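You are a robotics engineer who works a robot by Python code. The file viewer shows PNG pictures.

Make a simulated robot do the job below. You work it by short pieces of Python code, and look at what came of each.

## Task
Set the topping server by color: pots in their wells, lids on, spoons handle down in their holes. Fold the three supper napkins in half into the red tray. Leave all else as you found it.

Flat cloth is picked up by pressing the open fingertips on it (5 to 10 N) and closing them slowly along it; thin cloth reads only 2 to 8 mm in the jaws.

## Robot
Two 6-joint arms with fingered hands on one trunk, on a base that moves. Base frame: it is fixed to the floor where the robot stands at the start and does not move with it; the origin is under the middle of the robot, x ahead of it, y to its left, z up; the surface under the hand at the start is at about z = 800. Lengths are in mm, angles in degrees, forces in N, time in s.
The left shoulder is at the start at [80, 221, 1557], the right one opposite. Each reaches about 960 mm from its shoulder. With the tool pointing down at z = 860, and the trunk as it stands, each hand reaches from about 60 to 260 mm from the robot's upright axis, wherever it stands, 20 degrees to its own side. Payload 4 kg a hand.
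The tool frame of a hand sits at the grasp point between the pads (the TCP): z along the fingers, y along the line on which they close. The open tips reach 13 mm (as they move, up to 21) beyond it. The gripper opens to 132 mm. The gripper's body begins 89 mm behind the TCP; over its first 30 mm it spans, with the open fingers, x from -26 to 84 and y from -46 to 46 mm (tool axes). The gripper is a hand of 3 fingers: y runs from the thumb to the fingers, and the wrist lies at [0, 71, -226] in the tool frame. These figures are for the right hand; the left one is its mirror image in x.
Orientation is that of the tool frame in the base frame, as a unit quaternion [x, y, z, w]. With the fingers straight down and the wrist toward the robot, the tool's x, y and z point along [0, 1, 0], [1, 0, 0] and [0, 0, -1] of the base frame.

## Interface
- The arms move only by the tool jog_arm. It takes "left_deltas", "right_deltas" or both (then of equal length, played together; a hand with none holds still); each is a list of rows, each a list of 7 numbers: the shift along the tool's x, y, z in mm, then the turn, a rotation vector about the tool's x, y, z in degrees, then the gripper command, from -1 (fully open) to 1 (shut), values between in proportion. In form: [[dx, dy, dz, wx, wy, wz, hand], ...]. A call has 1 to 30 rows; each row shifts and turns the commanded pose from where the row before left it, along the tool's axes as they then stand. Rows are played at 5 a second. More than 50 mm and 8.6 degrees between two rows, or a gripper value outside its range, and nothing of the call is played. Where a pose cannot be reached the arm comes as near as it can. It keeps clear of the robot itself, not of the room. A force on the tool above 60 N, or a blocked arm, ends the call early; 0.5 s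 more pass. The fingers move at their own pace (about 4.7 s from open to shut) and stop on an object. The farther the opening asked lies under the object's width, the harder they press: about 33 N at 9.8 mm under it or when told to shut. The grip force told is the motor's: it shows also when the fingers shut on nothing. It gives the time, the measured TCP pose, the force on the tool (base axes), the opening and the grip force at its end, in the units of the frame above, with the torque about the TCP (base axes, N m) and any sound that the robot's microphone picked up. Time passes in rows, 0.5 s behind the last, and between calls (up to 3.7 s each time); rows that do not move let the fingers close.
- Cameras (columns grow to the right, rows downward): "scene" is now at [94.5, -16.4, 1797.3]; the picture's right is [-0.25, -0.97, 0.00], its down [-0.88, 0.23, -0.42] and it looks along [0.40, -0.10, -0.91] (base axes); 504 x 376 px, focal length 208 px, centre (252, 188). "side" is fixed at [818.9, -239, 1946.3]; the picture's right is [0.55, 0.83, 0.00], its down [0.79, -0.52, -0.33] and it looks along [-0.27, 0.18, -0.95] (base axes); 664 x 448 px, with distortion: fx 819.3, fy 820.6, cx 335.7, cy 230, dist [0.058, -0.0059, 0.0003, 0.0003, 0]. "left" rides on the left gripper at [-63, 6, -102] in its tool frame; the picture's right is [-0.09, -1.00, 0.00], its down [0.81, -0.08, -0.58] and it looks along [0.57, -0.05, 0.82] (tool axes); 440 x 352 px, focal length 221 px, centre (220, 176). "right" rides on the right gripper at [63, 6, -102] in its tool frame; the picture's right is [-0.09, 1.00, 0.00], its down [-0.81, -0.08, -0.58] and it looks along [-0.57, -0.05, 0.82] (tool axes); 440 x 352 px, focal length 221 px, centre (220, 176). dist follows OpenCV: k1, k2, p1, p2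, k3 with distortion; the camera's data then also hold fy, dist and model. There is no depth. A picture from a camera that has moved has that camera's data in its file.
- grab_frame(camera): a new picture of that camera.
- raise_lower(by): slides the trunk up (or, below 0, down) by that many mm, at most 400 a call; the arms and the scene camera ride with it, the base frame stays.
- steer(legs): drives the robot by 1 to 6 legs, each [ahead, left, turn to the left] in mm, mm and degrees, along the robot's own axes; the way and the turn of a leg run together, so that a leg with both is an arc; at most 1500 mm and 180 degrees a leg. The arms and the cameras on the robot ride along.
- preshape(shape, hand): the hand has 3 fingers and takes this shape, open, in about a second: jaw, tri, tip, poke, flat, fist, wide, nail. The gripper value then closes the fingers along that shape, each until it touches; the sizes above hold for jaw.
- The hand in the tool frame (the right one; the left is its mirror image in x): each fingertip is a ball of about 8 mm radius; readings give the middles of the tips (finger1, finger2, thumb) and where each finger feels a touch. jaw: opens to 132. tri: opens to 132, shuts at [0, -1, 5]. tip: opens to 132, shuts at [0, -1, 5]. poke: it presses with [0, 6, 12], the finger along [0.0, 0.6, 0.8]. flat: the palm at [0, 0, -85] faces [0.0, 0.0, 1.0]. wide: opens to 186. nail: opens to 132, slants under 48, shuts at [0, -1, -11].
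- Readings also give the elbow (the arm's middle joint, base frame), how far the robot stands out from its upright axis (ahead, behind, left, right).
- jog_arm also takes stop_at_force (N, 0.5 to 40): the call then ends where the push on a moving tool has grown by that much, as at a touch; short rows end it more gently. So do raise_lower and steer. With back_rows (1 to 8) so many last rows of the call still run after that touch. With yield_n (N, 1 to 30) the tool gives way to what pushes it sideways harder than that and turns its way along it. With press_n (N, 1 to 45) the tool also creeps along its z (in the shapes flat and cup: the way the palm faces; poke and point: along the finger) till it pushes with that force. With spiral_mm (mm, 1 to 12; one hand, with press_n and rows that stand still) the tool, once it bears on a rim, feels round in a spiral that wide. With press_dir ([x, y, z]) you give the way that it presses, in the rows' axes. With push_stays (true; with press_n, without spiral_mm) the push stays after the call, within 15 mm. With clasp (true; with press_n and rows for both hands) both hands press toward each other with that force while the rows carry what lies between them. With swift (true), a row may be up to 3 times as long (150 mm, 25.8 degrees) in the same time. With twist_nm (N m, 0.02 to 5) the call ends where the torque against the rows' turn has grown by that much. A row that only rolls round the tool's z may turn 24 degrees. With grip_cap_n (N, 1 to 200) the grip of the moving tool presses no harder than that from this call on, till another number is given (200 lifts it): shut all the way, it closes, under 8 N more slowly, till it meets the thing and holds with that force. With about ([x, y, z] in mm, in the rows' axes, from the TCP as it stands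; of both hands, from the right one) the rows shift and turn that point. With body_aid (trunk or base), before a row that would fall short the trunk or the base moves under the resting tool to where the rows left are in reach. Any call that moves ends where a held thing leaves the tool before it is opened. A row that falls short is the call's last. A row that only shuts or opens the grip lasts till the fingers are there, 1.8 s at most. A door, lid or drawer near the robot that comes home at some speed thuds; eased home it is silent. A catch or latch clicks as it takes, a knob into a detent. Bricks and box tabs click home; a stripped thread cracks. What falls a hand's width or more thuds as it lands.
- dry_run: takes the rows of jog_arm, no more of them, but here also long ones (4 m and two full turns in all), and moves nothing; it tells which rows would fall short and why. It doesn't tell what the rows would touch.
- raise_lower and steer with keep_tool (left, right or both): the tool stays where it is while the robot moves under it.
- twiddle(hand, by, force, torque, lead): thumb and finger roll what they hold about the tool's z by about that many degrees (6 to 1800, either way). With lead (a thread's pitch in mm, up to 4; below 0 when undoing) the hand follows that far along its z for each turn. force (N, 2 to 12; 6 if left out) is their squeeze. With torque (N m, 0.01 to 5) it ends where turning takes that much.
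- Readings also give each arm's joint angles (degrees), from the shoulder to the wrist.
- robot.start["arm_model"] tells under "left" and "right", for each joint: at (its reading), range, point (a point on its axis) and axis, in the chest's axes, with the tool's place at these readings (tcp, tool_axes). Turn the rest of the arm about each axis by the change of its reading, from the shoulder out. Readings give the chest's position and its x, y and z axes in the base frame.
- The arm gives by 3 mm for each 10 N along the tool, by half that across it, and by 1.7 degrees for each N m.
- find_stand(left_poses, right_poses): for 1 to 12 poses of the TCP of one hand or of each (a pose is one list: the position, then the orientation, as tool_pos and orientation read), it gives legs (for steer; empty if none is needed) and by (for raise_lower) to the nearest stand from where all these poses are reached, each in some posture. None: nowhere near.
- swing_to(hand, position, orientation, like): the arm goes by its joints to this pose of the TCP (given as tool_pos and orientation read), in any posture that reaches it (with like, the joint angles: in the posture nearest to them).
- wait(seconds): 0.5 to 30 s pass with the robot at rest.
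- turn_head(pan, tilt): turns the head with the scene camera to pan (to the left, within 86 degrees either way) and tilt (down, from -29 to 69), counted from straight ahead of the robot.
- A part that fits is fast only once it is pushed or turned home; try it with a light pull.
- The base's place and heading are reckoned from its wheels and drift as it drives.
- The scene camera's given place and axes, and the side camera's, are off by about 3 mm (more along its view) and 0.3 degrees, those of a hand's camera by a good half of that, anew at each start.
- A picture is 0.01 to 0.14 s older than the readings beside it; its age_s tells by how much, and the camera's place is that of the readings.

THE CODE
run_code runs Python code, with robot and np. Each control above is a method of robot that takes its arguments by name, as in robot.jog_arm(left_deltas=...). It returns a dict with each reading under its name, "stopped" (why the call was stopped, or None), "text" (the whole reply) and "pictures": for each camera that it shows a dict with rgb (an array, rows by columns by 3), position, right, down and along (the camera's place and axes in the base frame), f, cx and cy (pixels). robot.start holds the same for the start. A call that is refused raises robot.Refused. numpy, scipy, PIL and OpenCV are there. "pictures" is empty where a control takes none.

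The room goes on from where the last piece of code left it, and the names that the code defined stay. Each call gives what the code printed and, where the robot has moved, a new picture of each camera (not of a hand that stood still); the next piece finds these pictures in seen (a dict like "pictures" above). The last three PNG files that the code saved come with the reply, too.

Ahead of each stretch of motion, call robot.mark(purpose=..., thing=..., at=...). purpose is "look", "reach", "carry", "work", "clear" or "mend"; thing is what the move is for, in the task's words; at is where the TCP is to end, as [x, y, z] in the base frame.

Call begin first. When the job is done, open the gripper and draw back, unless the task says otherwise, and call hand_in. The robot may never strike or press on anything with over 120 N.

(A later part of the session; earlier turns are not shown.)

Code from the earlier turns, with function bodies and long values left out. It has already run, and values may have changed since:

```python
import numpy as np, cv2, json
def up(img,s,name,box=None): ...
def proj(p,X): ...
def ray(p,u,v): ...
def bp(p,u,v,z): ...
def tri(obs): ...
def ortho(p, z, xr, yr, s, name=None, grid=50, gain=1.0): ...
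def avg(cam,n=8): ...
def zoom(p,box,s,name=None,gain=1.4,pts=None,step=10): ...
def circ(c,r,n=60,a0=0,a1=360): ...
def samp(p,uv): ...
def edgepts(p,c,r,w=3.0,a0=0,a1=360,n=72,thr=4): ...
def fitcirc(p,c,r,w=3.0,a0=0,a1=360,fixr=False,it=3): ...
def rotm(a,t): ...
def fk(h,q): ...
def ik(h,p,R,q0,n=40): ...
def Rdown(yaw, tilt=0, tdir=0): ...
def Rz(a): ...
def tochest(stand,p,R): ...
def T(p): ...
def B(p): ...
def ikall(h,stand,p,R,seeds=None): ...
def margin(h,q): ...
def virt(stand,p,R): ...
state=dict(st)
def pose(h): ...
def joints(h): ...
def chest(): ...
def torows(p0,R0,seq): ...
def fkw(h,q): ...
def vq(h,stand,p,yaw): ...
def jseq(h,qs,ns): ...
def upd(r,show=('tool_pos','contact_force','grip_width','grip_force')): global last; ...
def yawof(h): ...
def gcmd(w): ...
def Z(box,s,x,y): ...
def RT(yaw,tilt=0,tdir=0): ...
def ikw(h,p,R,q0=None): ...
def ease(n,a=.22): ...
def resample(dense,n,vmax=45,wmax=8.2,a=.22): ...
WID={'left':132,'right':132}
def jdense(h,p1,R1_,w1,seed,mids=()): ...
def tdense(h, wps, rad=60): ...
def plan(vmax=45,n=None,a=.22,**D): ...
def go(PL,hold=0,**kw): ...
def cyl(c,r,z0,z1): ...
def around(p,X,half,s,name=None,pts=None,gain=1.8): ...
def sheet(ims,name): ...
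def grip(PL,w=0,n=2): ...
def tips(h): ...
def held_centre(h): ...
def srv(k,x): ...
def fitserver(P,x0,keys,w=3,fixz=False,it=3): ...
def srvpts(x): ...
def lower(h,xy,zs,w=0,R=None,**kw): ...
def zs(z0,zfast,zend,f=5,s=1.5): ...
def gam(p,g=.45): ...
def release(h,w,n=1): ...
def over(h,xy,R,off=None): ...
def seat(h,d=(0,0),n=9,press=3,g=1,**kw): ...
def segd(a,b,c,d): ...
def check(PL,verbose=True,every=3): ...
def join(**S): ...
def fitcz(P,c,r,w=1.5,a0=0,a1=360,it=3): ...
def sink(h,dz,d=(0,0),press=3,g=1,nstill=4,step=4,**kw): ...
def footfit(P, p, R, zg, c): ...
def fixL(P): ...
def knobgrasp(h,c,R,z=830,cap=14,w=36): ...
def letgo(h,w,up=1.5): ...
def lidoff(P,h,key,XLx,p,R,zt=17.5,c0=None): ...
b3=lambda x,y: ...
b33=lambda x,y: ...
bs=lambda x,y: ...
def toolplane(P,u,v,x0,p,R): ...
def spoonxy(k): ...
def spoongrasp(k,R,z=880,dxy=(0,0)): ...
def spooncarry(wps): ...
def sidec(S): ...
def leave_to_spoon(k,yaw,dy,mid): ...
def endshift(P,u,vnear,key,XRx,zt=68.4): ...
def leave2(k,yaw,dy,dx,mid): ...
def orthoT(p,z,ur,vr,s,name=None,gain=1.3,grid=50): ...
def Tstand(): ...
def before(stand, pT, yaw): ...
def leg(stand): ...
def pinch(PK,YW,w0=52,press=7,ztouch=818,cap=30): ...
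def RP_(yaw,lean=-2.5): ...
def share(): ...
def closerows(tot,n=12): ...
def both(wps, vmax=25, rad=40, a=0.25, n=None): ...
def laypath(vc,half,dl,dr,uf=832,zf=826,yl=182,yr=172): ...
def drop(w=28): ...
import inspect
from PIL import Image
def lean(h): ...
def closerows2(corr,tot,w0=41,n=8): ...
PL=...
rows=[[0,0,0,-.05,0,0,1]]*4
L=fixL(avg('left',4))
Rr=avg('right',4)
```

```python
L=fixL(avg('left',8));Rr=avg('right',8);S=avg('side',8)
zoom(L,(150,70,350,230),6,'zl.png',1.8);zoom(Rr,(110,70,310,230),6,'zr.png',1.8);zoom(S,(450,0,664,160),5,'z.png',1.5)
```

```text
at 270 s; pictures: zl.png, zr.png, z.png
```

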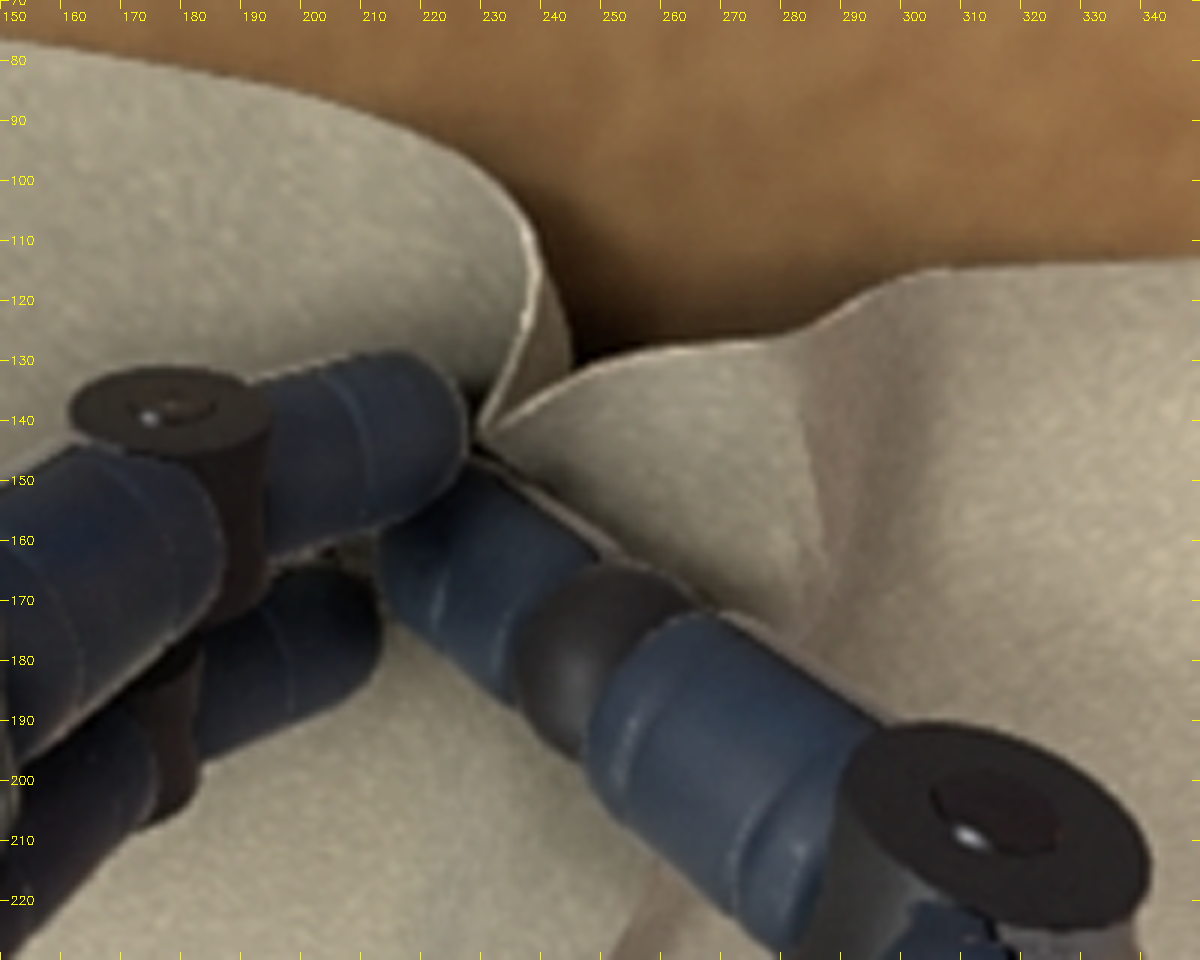

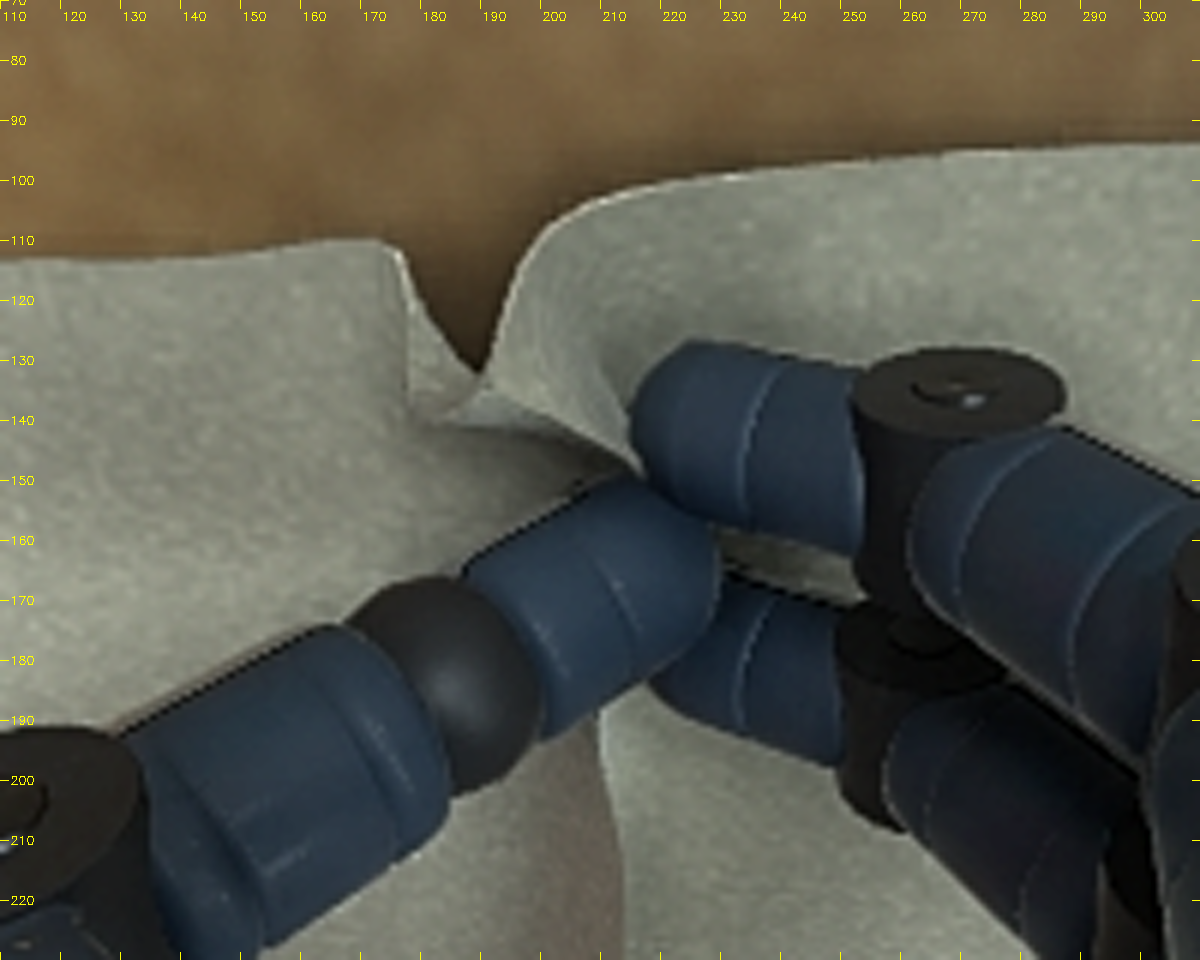

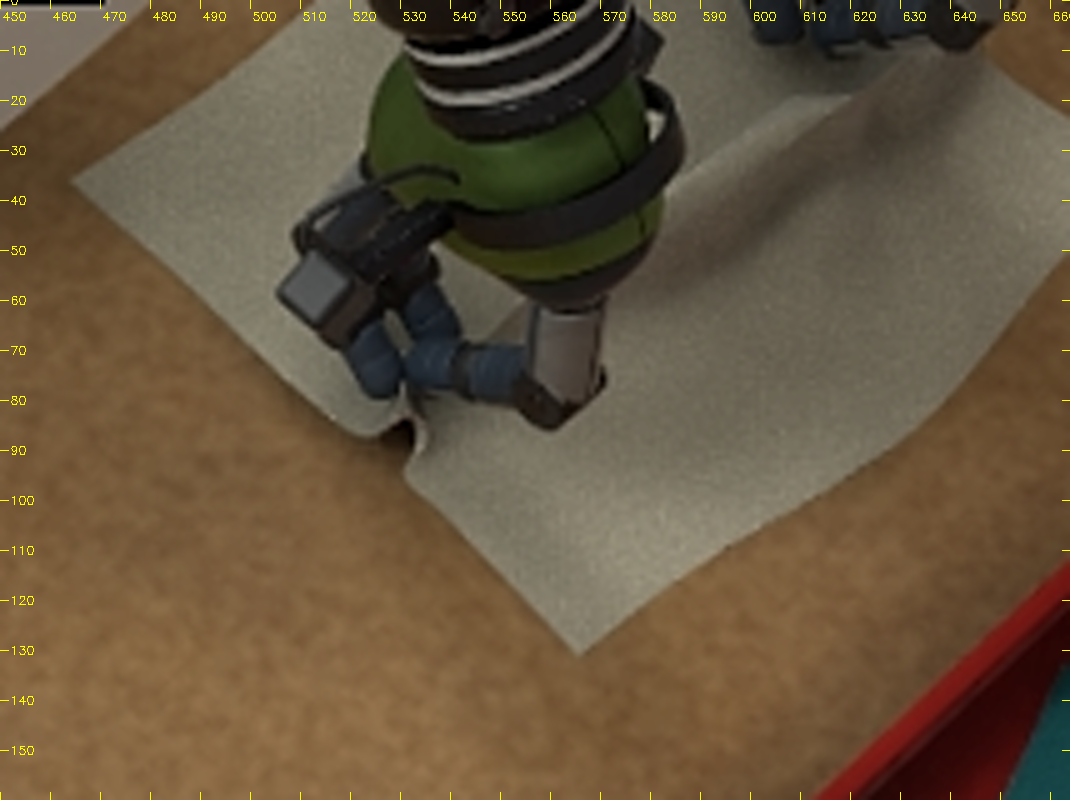

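```python
rows=[[0,0,0,0,0,0,1]]*2
upd(robot.jog_arm(left_deltas=rows,grip_cap_n=30));print(state['left_fingertips'])
if state['left_grip_force']>20 and not last['stopped']:
    robot.mark(purpose='work',thing='beige supper napkin (lift by the midline to fold it)',at=B((507,484,850)).tolist())
    PL=both([{'left':((506.5,484,850),181),'right':((502,298.5,848),179)}],vmax=9,a=.3)
    go(PL);print(state['left_fingertips'],state['right_fingertips'])
```

```text
t 270.2 stopped: None
  left T [504.  484.  812.7] yaw -178.9 F [-4.7, -1.6, 7.7] w 0.0 gf 30.1 q [-14, -24, 127, -11, -65, -164]
  right T [501.8 298.6 811.6] yaw 179.0 F [-0.1, -0.1, 3.2] w 9.0 gf 30.3 q [-43, -12, 118, -27, -77, -136]
   left_mean force : [-3.25, -1.42, 9.63]
   right_mean force : [-0.11, 0.05, 3.26]
   left joints allow a turn about the tool's z of : [0.0, -80.0]
[[-11.4, 0.9, 3.2], [11.9, 2.6, 1.8], [0.0, 2.9, 0.0]]
t 272.2 stopped: None
  left T [508.8 484.4 846.4] yaw -179.1 F [1.3, 0.4, -1.0] w 0.0 gf 3.2 q [-14, -22, 132, -10, -71, -166]
  right T [503.  298.7 846.5] yaw 179.0 F [0.0, -0.1, -1.3] w 6.4 gf 30.1 q [-44, -11, 123, -27, -82, -139]
   left joints allow a turn about the tool's z of : [0.0, -70.0]
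   right joints allow a turn about the tool's z of : [50.0, -30.0]
[[-12.0, 0.9, 4.2], [11.8, 4.7, 3.4], [0.1, 0.4, 0.8]] [[11.9, 6.2, 3.5], [-11.5, 3.6, 2.5], [-0.4, -3.3, -1.2]]
at 272 s; pictures: scene, right, left, side
```

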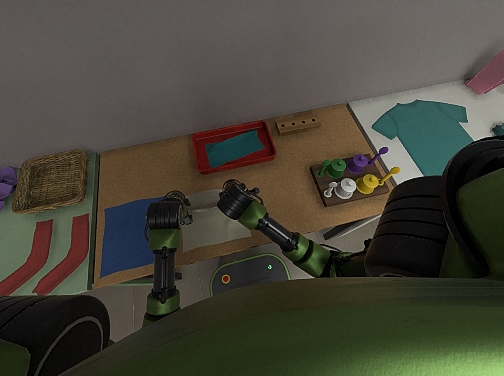

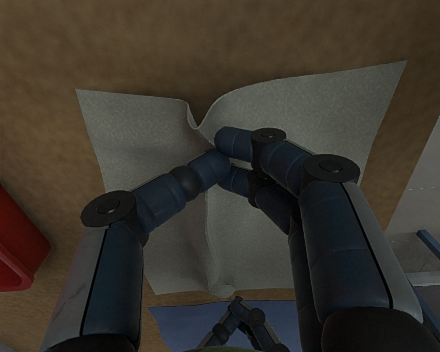

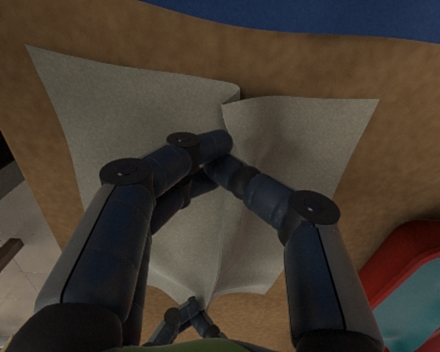

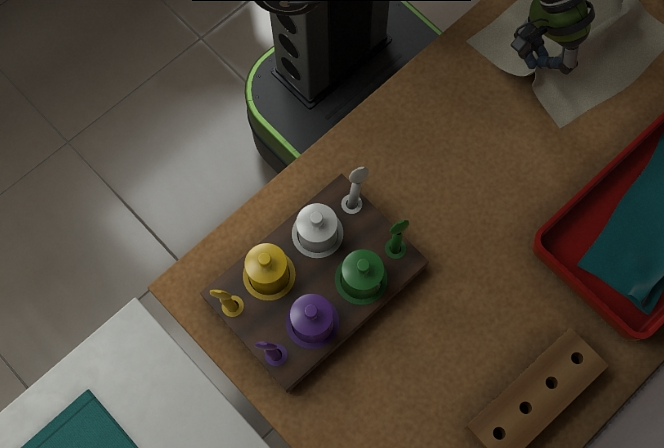

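```python
L=fixL(avg('left',8));Rr=avg('right',8);S=avg('side',8)
orthoT(L,801,(340,670),(230,560),3,'oL.png',1.5,grid=25);orthoT(Rr,801,(340,670),(230,560),3,'oR.png',1.5,grid=25)
W_=Image.new('RGB',(1760,704))
for i,P in enumerate((L,Rr)): W_.paste(Image.fromarray(np.clip(P['rgb']*1.6,0,255).astype(np.uint8)).resize((880,704),Image.LANCZOS),(880*i,0))
W_.save('h.png')
```

```text
at 272 s; pictures: oL.png, oR.png, h.png
```

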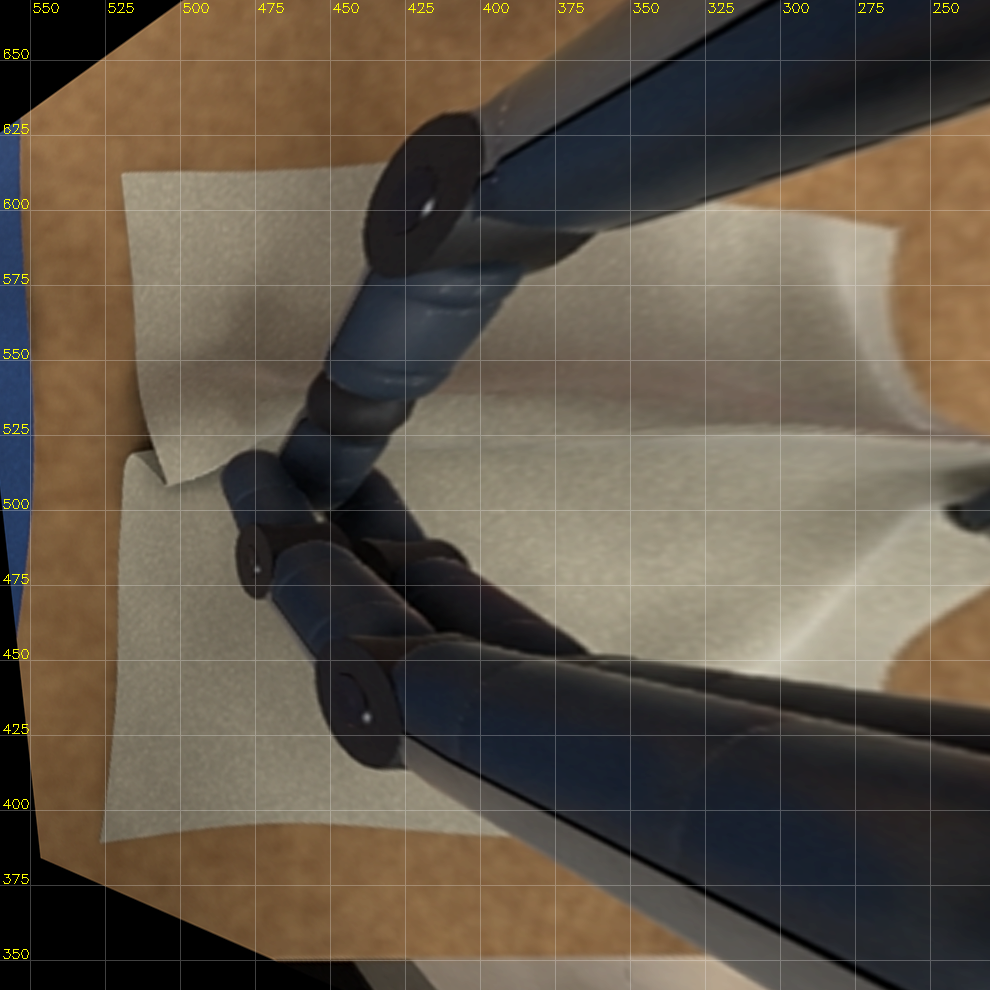

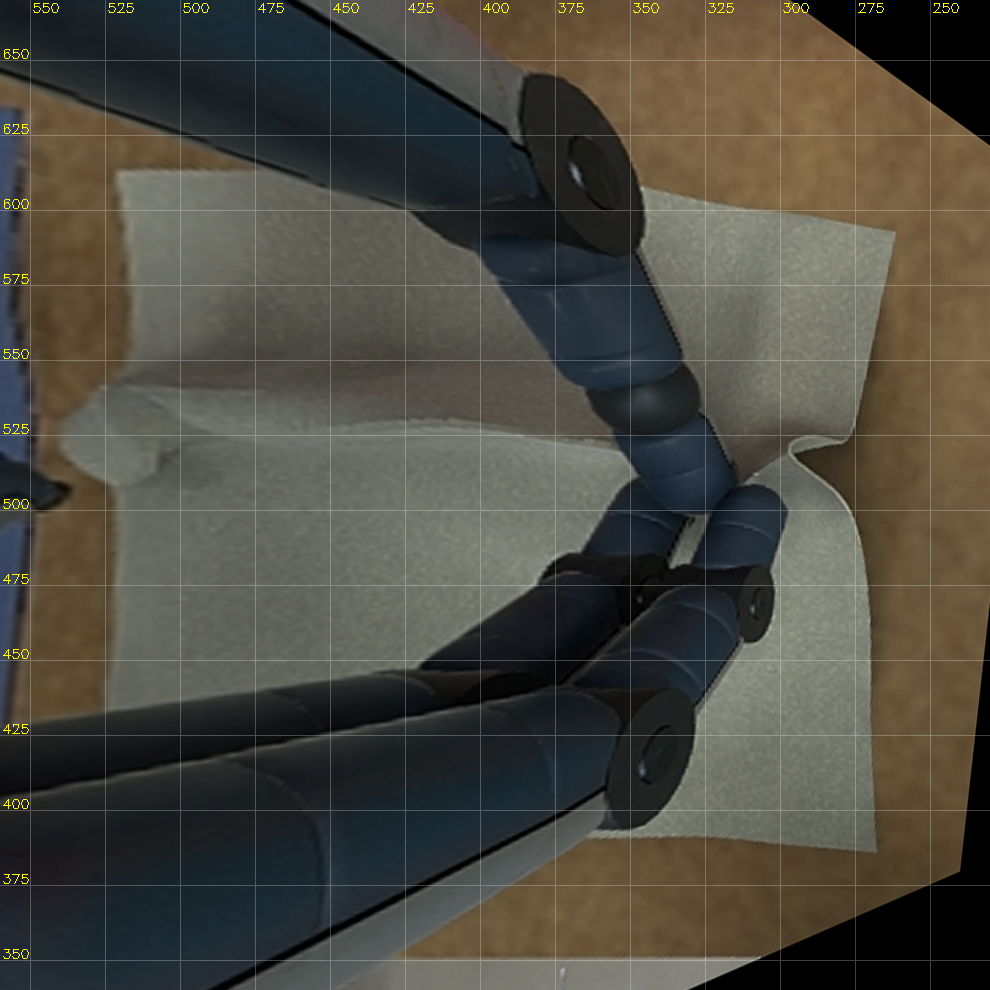

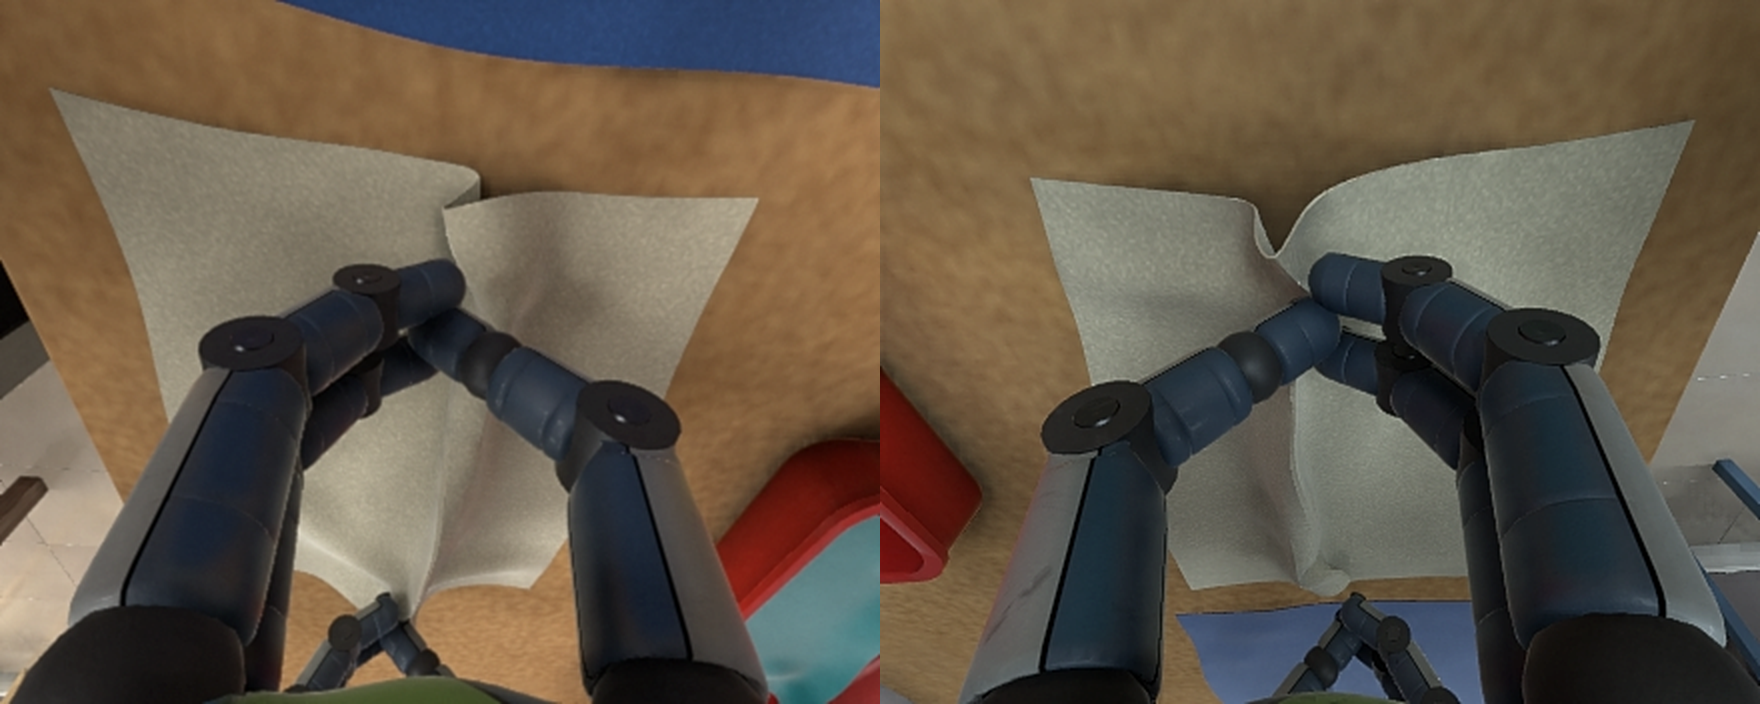

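```python
zoom(L,(130,230,310,330),7,'zl.png',1.6);zoom(Rr,(140,70,280,200),8,'zr.png',1.8);zoom(S,(480,20,620,140),8,'z.png',1.6)
print(T(L['position']),T(Rr['position']))
```

```text
[502.85719055 550.2658746  951.19101029] [496.67316406 236.06274188 949.6       ]
at 272 s; pictures: zl.png, zr.png, z.png
```

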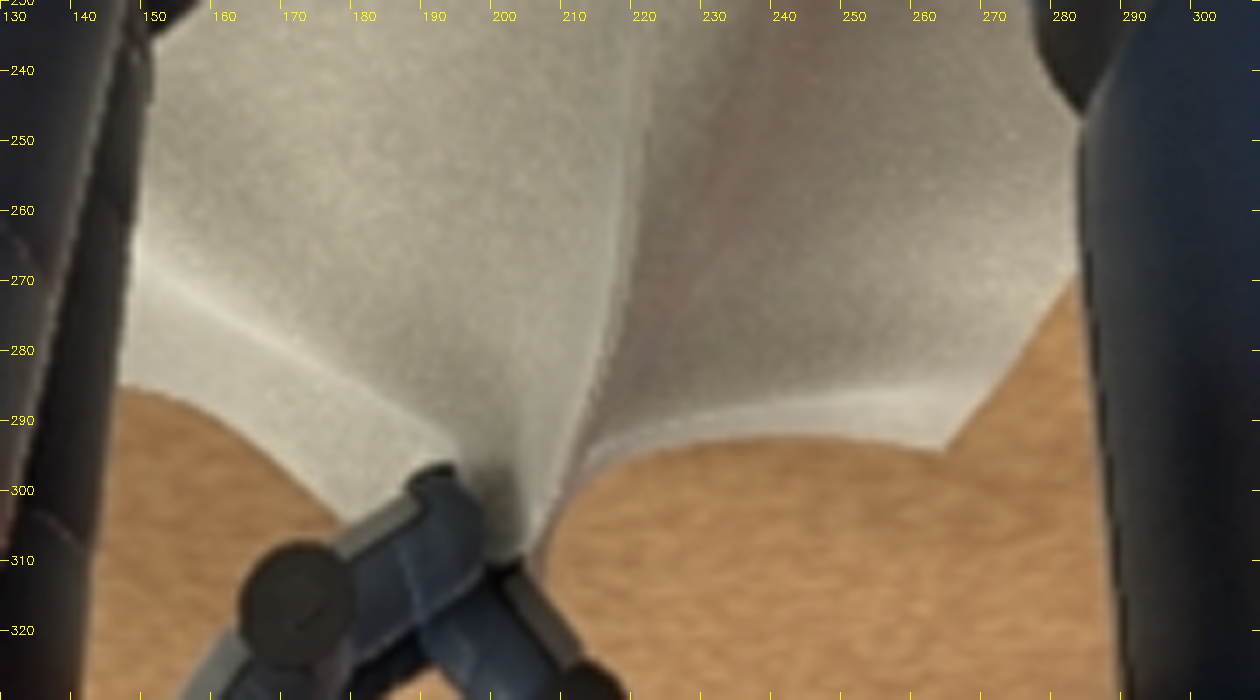

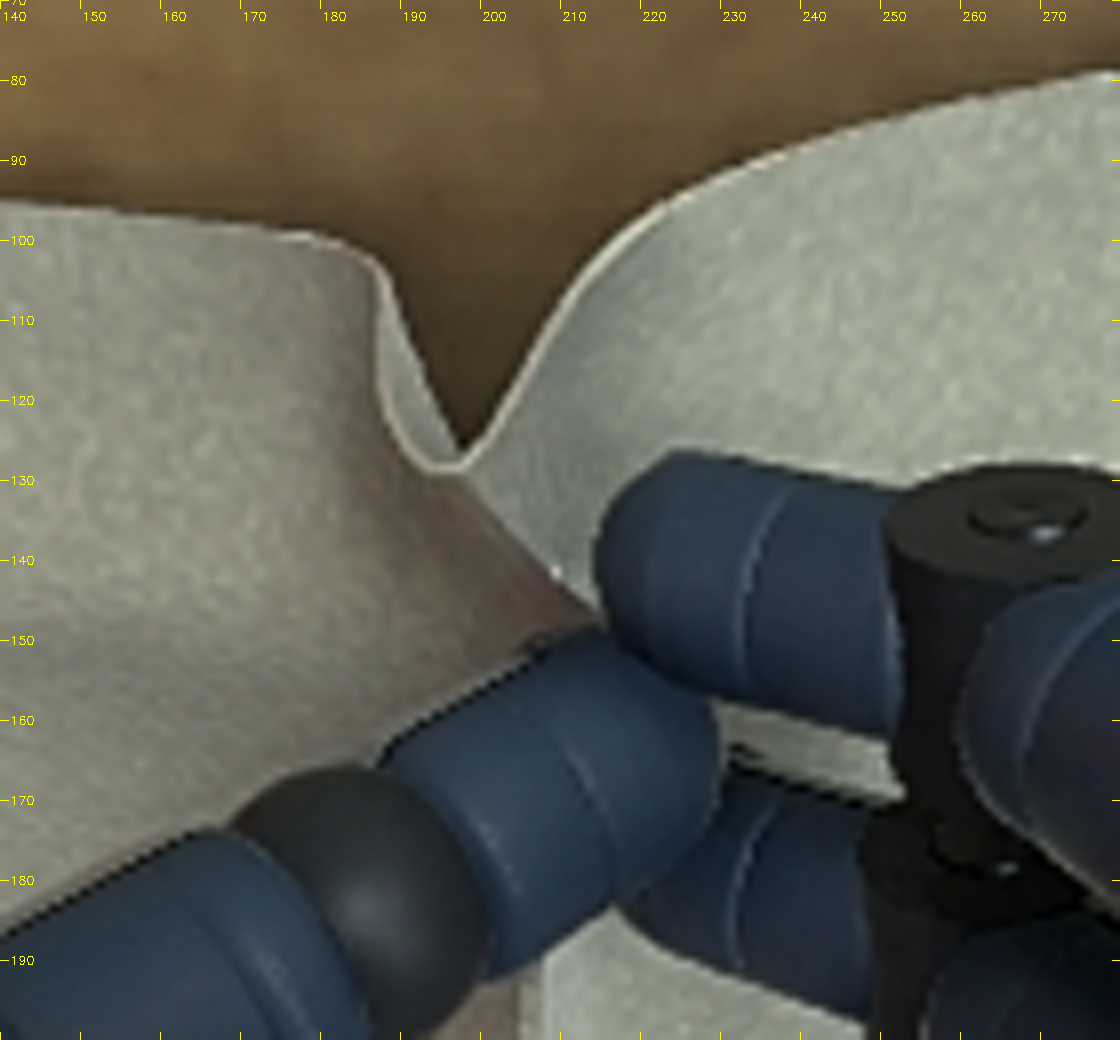

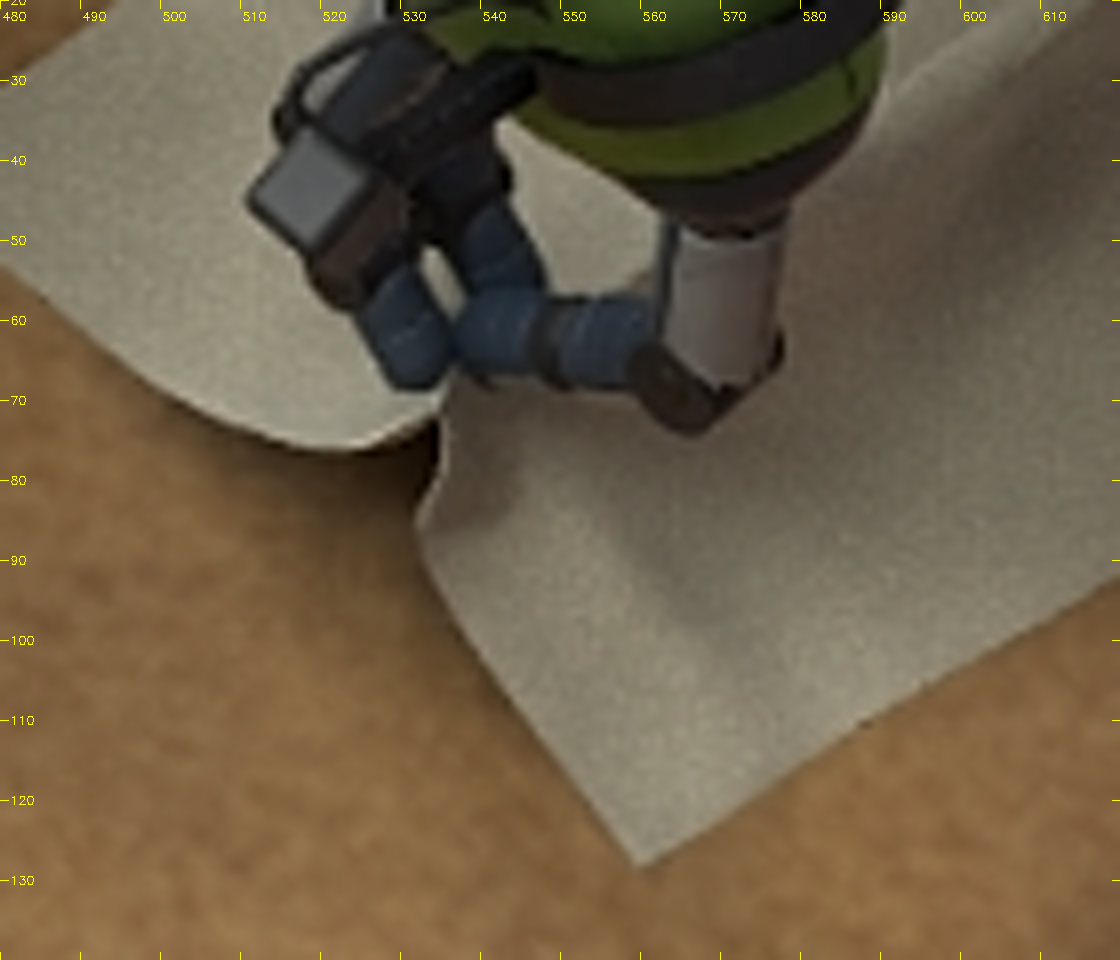

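```python
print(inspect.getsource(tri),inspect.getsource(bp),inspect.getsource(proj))
Sc=sidec(S)
```

```text
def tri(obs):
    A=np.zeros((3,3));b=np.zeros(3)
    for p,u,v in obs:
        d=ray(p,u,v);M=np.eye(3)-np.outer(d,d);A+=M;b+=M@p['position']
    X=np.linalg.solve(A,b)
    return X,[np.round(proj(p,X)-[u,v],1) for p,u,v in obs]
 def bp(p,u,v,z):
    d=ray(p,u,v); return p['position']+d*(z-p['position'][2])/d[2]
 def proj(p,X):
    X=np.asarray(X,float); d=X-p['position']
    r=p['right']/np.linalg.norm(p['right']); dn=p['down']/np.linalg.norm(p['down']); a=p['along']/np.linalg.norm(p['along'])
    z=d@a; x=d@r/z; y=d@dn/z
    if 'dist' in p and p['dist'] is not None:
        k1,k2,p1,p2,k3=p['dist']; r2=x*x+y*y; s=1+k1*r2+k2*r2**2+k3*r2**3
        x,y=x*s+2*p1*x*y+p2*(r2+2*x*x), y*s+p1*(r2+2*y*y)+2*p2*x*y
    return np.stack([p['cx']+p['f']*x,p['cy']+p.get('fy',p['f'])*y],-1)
at 272 s; pictures: none, as the robot has not moved
```

```python
for nm,a,b in [('farc',(75.5,89),(560,128.3)),('kink',(186,102),(532,85.5)),('apex',(195,128.5),(535,72)),('nearc',(407,60.5),(468,42))]:
    X,e=tri([(Rr,*a),(Sc,*b)]);print(nm,T(X).round(1),e)
def curve(P1,c1,P2,c2,n=200):
    c2=np.array(c2,float);t=np.linspace(0,len(c2)-1,n);C2=np.stack([np.interp(t,range(len(c2)),c2[:,k]) for k in(0,1)],1);out=[]
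    for a in c1:
        best=min(((np.abs(np.array(e)).sum(),tuple(X)) for X,e in (tri([(P1,*a),(P2,*b)]) for b in C2)));out.append(T(best[1]));print(a,T(best[1]).round(1),round(best[0],1))
    out=np.array(out);print('arc',np.linalg.norm(np.diff(out,axis=0),axis=1).sum().round(1));return out
curve(Rr,[(407,60.5),(340,70),(280,78.5),(245,86),(222,95),(211,107),(203,121),(195,128.5)],Sc,[(468,42),(480,53),(495,66),(510,74),(520,76.5),(526,75.5),(535,72)])
curve(Rr,[(75.5,89),(140,95.5),(178,99.5),(186,102),(187,117),(195,128.5)],Sc,[(560,128.3),(548,113),(538,99),(533,90),(532,85.5),(535,80),(535,72)]);
```

```text
farc [590.1 260.7 804.4] [array([ 0. , -0.2]), array([ 0.1, -0. ])]
kink [517.5 268.2 832.5] [array([ 0.5, -1. ]), array([ 0.4, -0.1])]
apex [511.1 272.2 859.9] [array([ 0.2, -0.9]), array([ 0.2, -0.1])]
nearc [388.7 267.3 804.3] [array([ 0., -0.]), array([-0.,  0.])]
(407, 60.5) [388.7 267.3 804.3] 0.0
(340, 70) [425.  269.1 800.3] 0.1
(280, 78.5) [464.  267.6 810.1] 0.1
(245, 86) [486.2 265.8 825.9] 0.3
(222, 95) [498.5 265.2 840.2] 0.0
(211, 107) [504.  268.  847.6] 0.1
(203, 121) [508.1 272.2 853.3] 0.4
(195, 128.5) [511.1 272.2 859.9] 1.4
arc 148.1
(75.5, 89) [590.1 260.7 804.4] 0.3
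(140, 95.5) [522.9 252.  879.9] 0.1
(178, 99.5) [526.2 272.6 811.2] 0.0
(186, 102) [517.2 267.8 835.6] 0.0
(187, 117) [515.1 269.7 852.7] 0.0
(195, 128.5) [556.3 385.7 580.2] 1.2
arc 516.2
at 272 s; pictures: none, as the robot has not moved
```

```python
robot.mark(purpose='mend',thing='beige supper napkin (smooth out the off-centre ridge)',at=B((554,484,815)).tolist())
ul=[511,513,515,517,519,521,523,524,524,524,524];zl=[846,845.5,845,844,842,839,834,828,822,818.5,817]
zr=np.interp(np.arange(11),[0,2,8,10],[845,840,818,815.5])
PL={'left':[(B((u,484,z)),RP_(181,-.5),gcmd(43)) for u,z in zip(ul,zl)],'right':[(B((503,298.5,z)),RP_(179,-1.0),1) for z in zr]}
go(PL)
L=fixL(avg('left',4));Rr=avg('right',4)
orthoT(L,801,(340,670),(230,560),3,'oL.png',1.5,grid=25);orthoT(Rr,801,(340,670),(230,560),3,'oR.png',1.5,grid=25)
print(state['left_fingertips'],state['right_fingertips'])
```

```text
t 274.8 stopped: None
  left T [523.8 484.4 817.5] yaw -178.9 F [1.1, 0.3, -0.6] w 44.0 gf 0.1 q [-13, -21, 126, -10, -67, -166]
  right T [502.9 298.3 815.6] yaw 179.0 F [-0.7, -0.1, -0.2] w 6.3 gf 30.2 q [-43, -11, 118, -27, -78, -137]
   left joints allow a turn about the tool's z of : [0.0, -80.0]
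   right joints allow a turn about the tool's z of : [60.0, -30.0]
[[-11.9, 29.0, 5.6], [12.4, 28.9, 5.6], [-0.3, -31.1, 3.8]] [[12.1, 5.0, 3.2], [-11.5, 3.6, 2.5], [-0.4, -3.3, -1.2]]
at 275 s; pictures: scene, right, left, side, oL.png, oR.png
```

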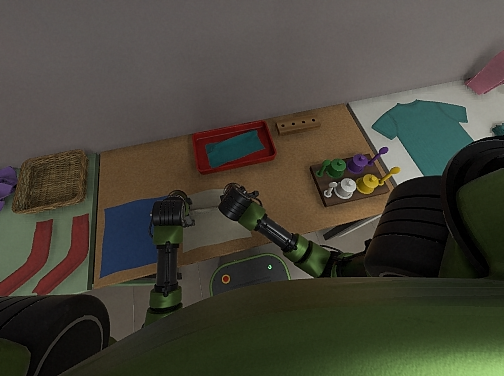

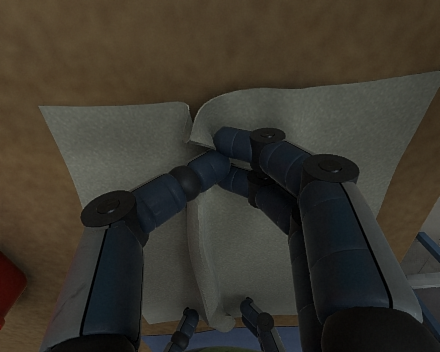

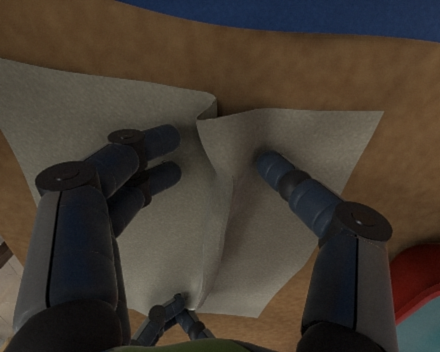

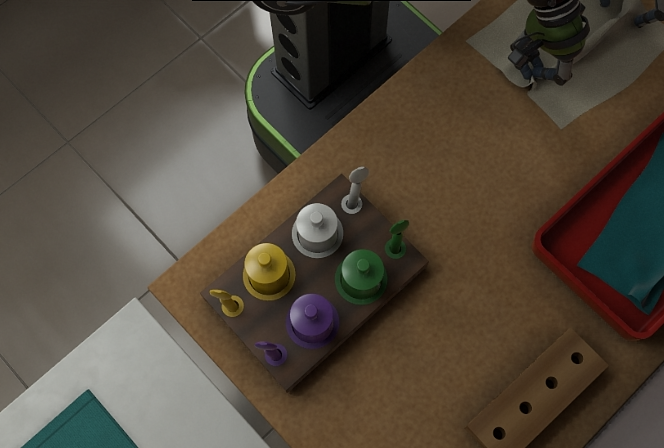

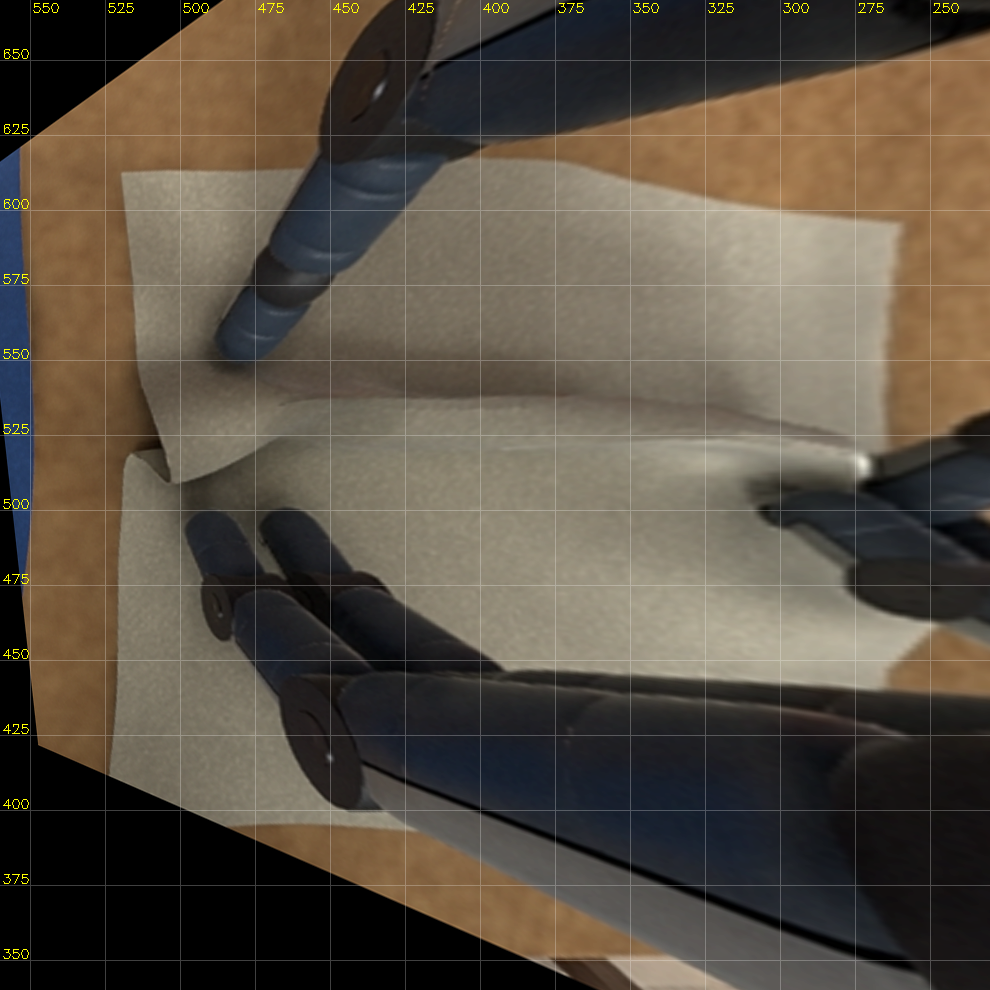

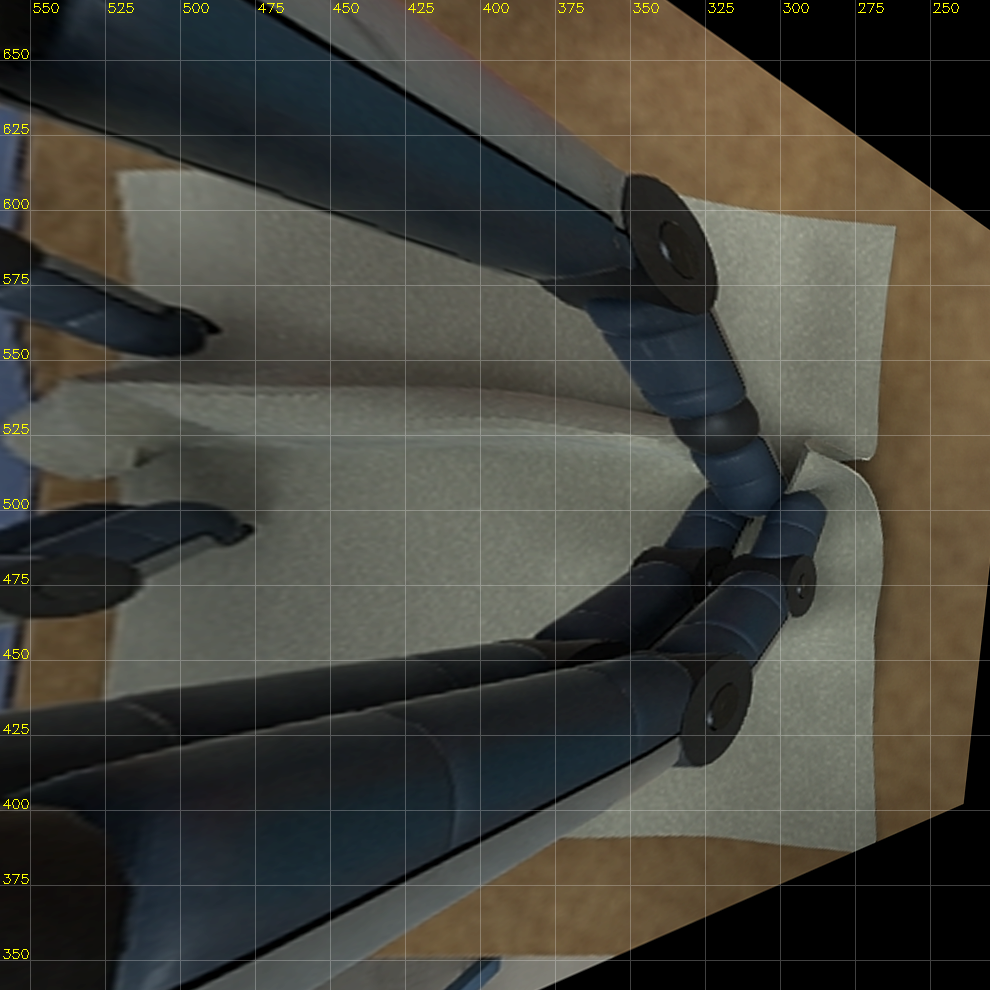

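```python
rl=[[0,0,0,0,0,0,gcmd(44)]]*3+[[0,-2.7,0,0,0,0,gcmd(103)]]*11
rr=[[0,-2.2,0,.1,0,0,gcmd(16)]]*3+[[0,-2.45,0,0,0,0,gcmd(72)]]*11
base={h:(np.array(state[h+'_contact_force']),np.array(state[h+'_ft_torque'])) for h in('left','right')}
upd(robot.jog_arm(left_deltas=rl,right_deltas=rr,press_n=6));WID['left']=103;WID['right']=72;share()
def look2(ur=(340,670),vr=(230,560),z=801,g=1.5):
    global L,Rr
    L=fixL(avg('left',4));Rr=avg('right',4)
    orthoT(L,z,ur,vr,3,'oL.png',g,grid=25);orthoT(Rr,z,ur,vr,3,'oR.png',g,grid=25)
look2((350,680))
```

```text
t 278.3 stopped: None
  left T [551.3 484.5 814.2] yaw -179.1 F [-2.8, 0.8, 4.9] w 72.9 gf 0.6 q [-11, -16, 122, -8, -67, -167]
  right T [535.1 297.7 814.2] yaw 179.0 F [-4.5, -1.1, 7.5] w 45.9 gf 1.1 q [-39, -8, 115, -25, -76, -141]
   left_touch : [None, None, [0.6, -44.7, 14.0]]
   right_touch : [None, None, [-1.8, -34.7, 13.9]]
   left joints allow a turn about the tool's z of : [0.0, -80.0]
   right joints allow a turn about the tool's z of : [60.0, -20.0]
left F [-1.2  3.8 -5.5] M [-0.264  0.053  0.021] y of load 39.3 x 12.6 [[-12.5, 49.5, 4.6], [11.5, 49.5, 4.8], [0.1, -41.3, 3.4]]
right F [ 0.5  4.  -7.6] M [-0.117 -0.027 -0.011] y of load 8.5 x -4.4 [[11.8, 30.2, 5.3], [-12.3, 28.8, 5.8], [0.1, -32.5, 4.2]]
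at 279 s; pictures: scene, right, left, side, oL.png, oR.png
```

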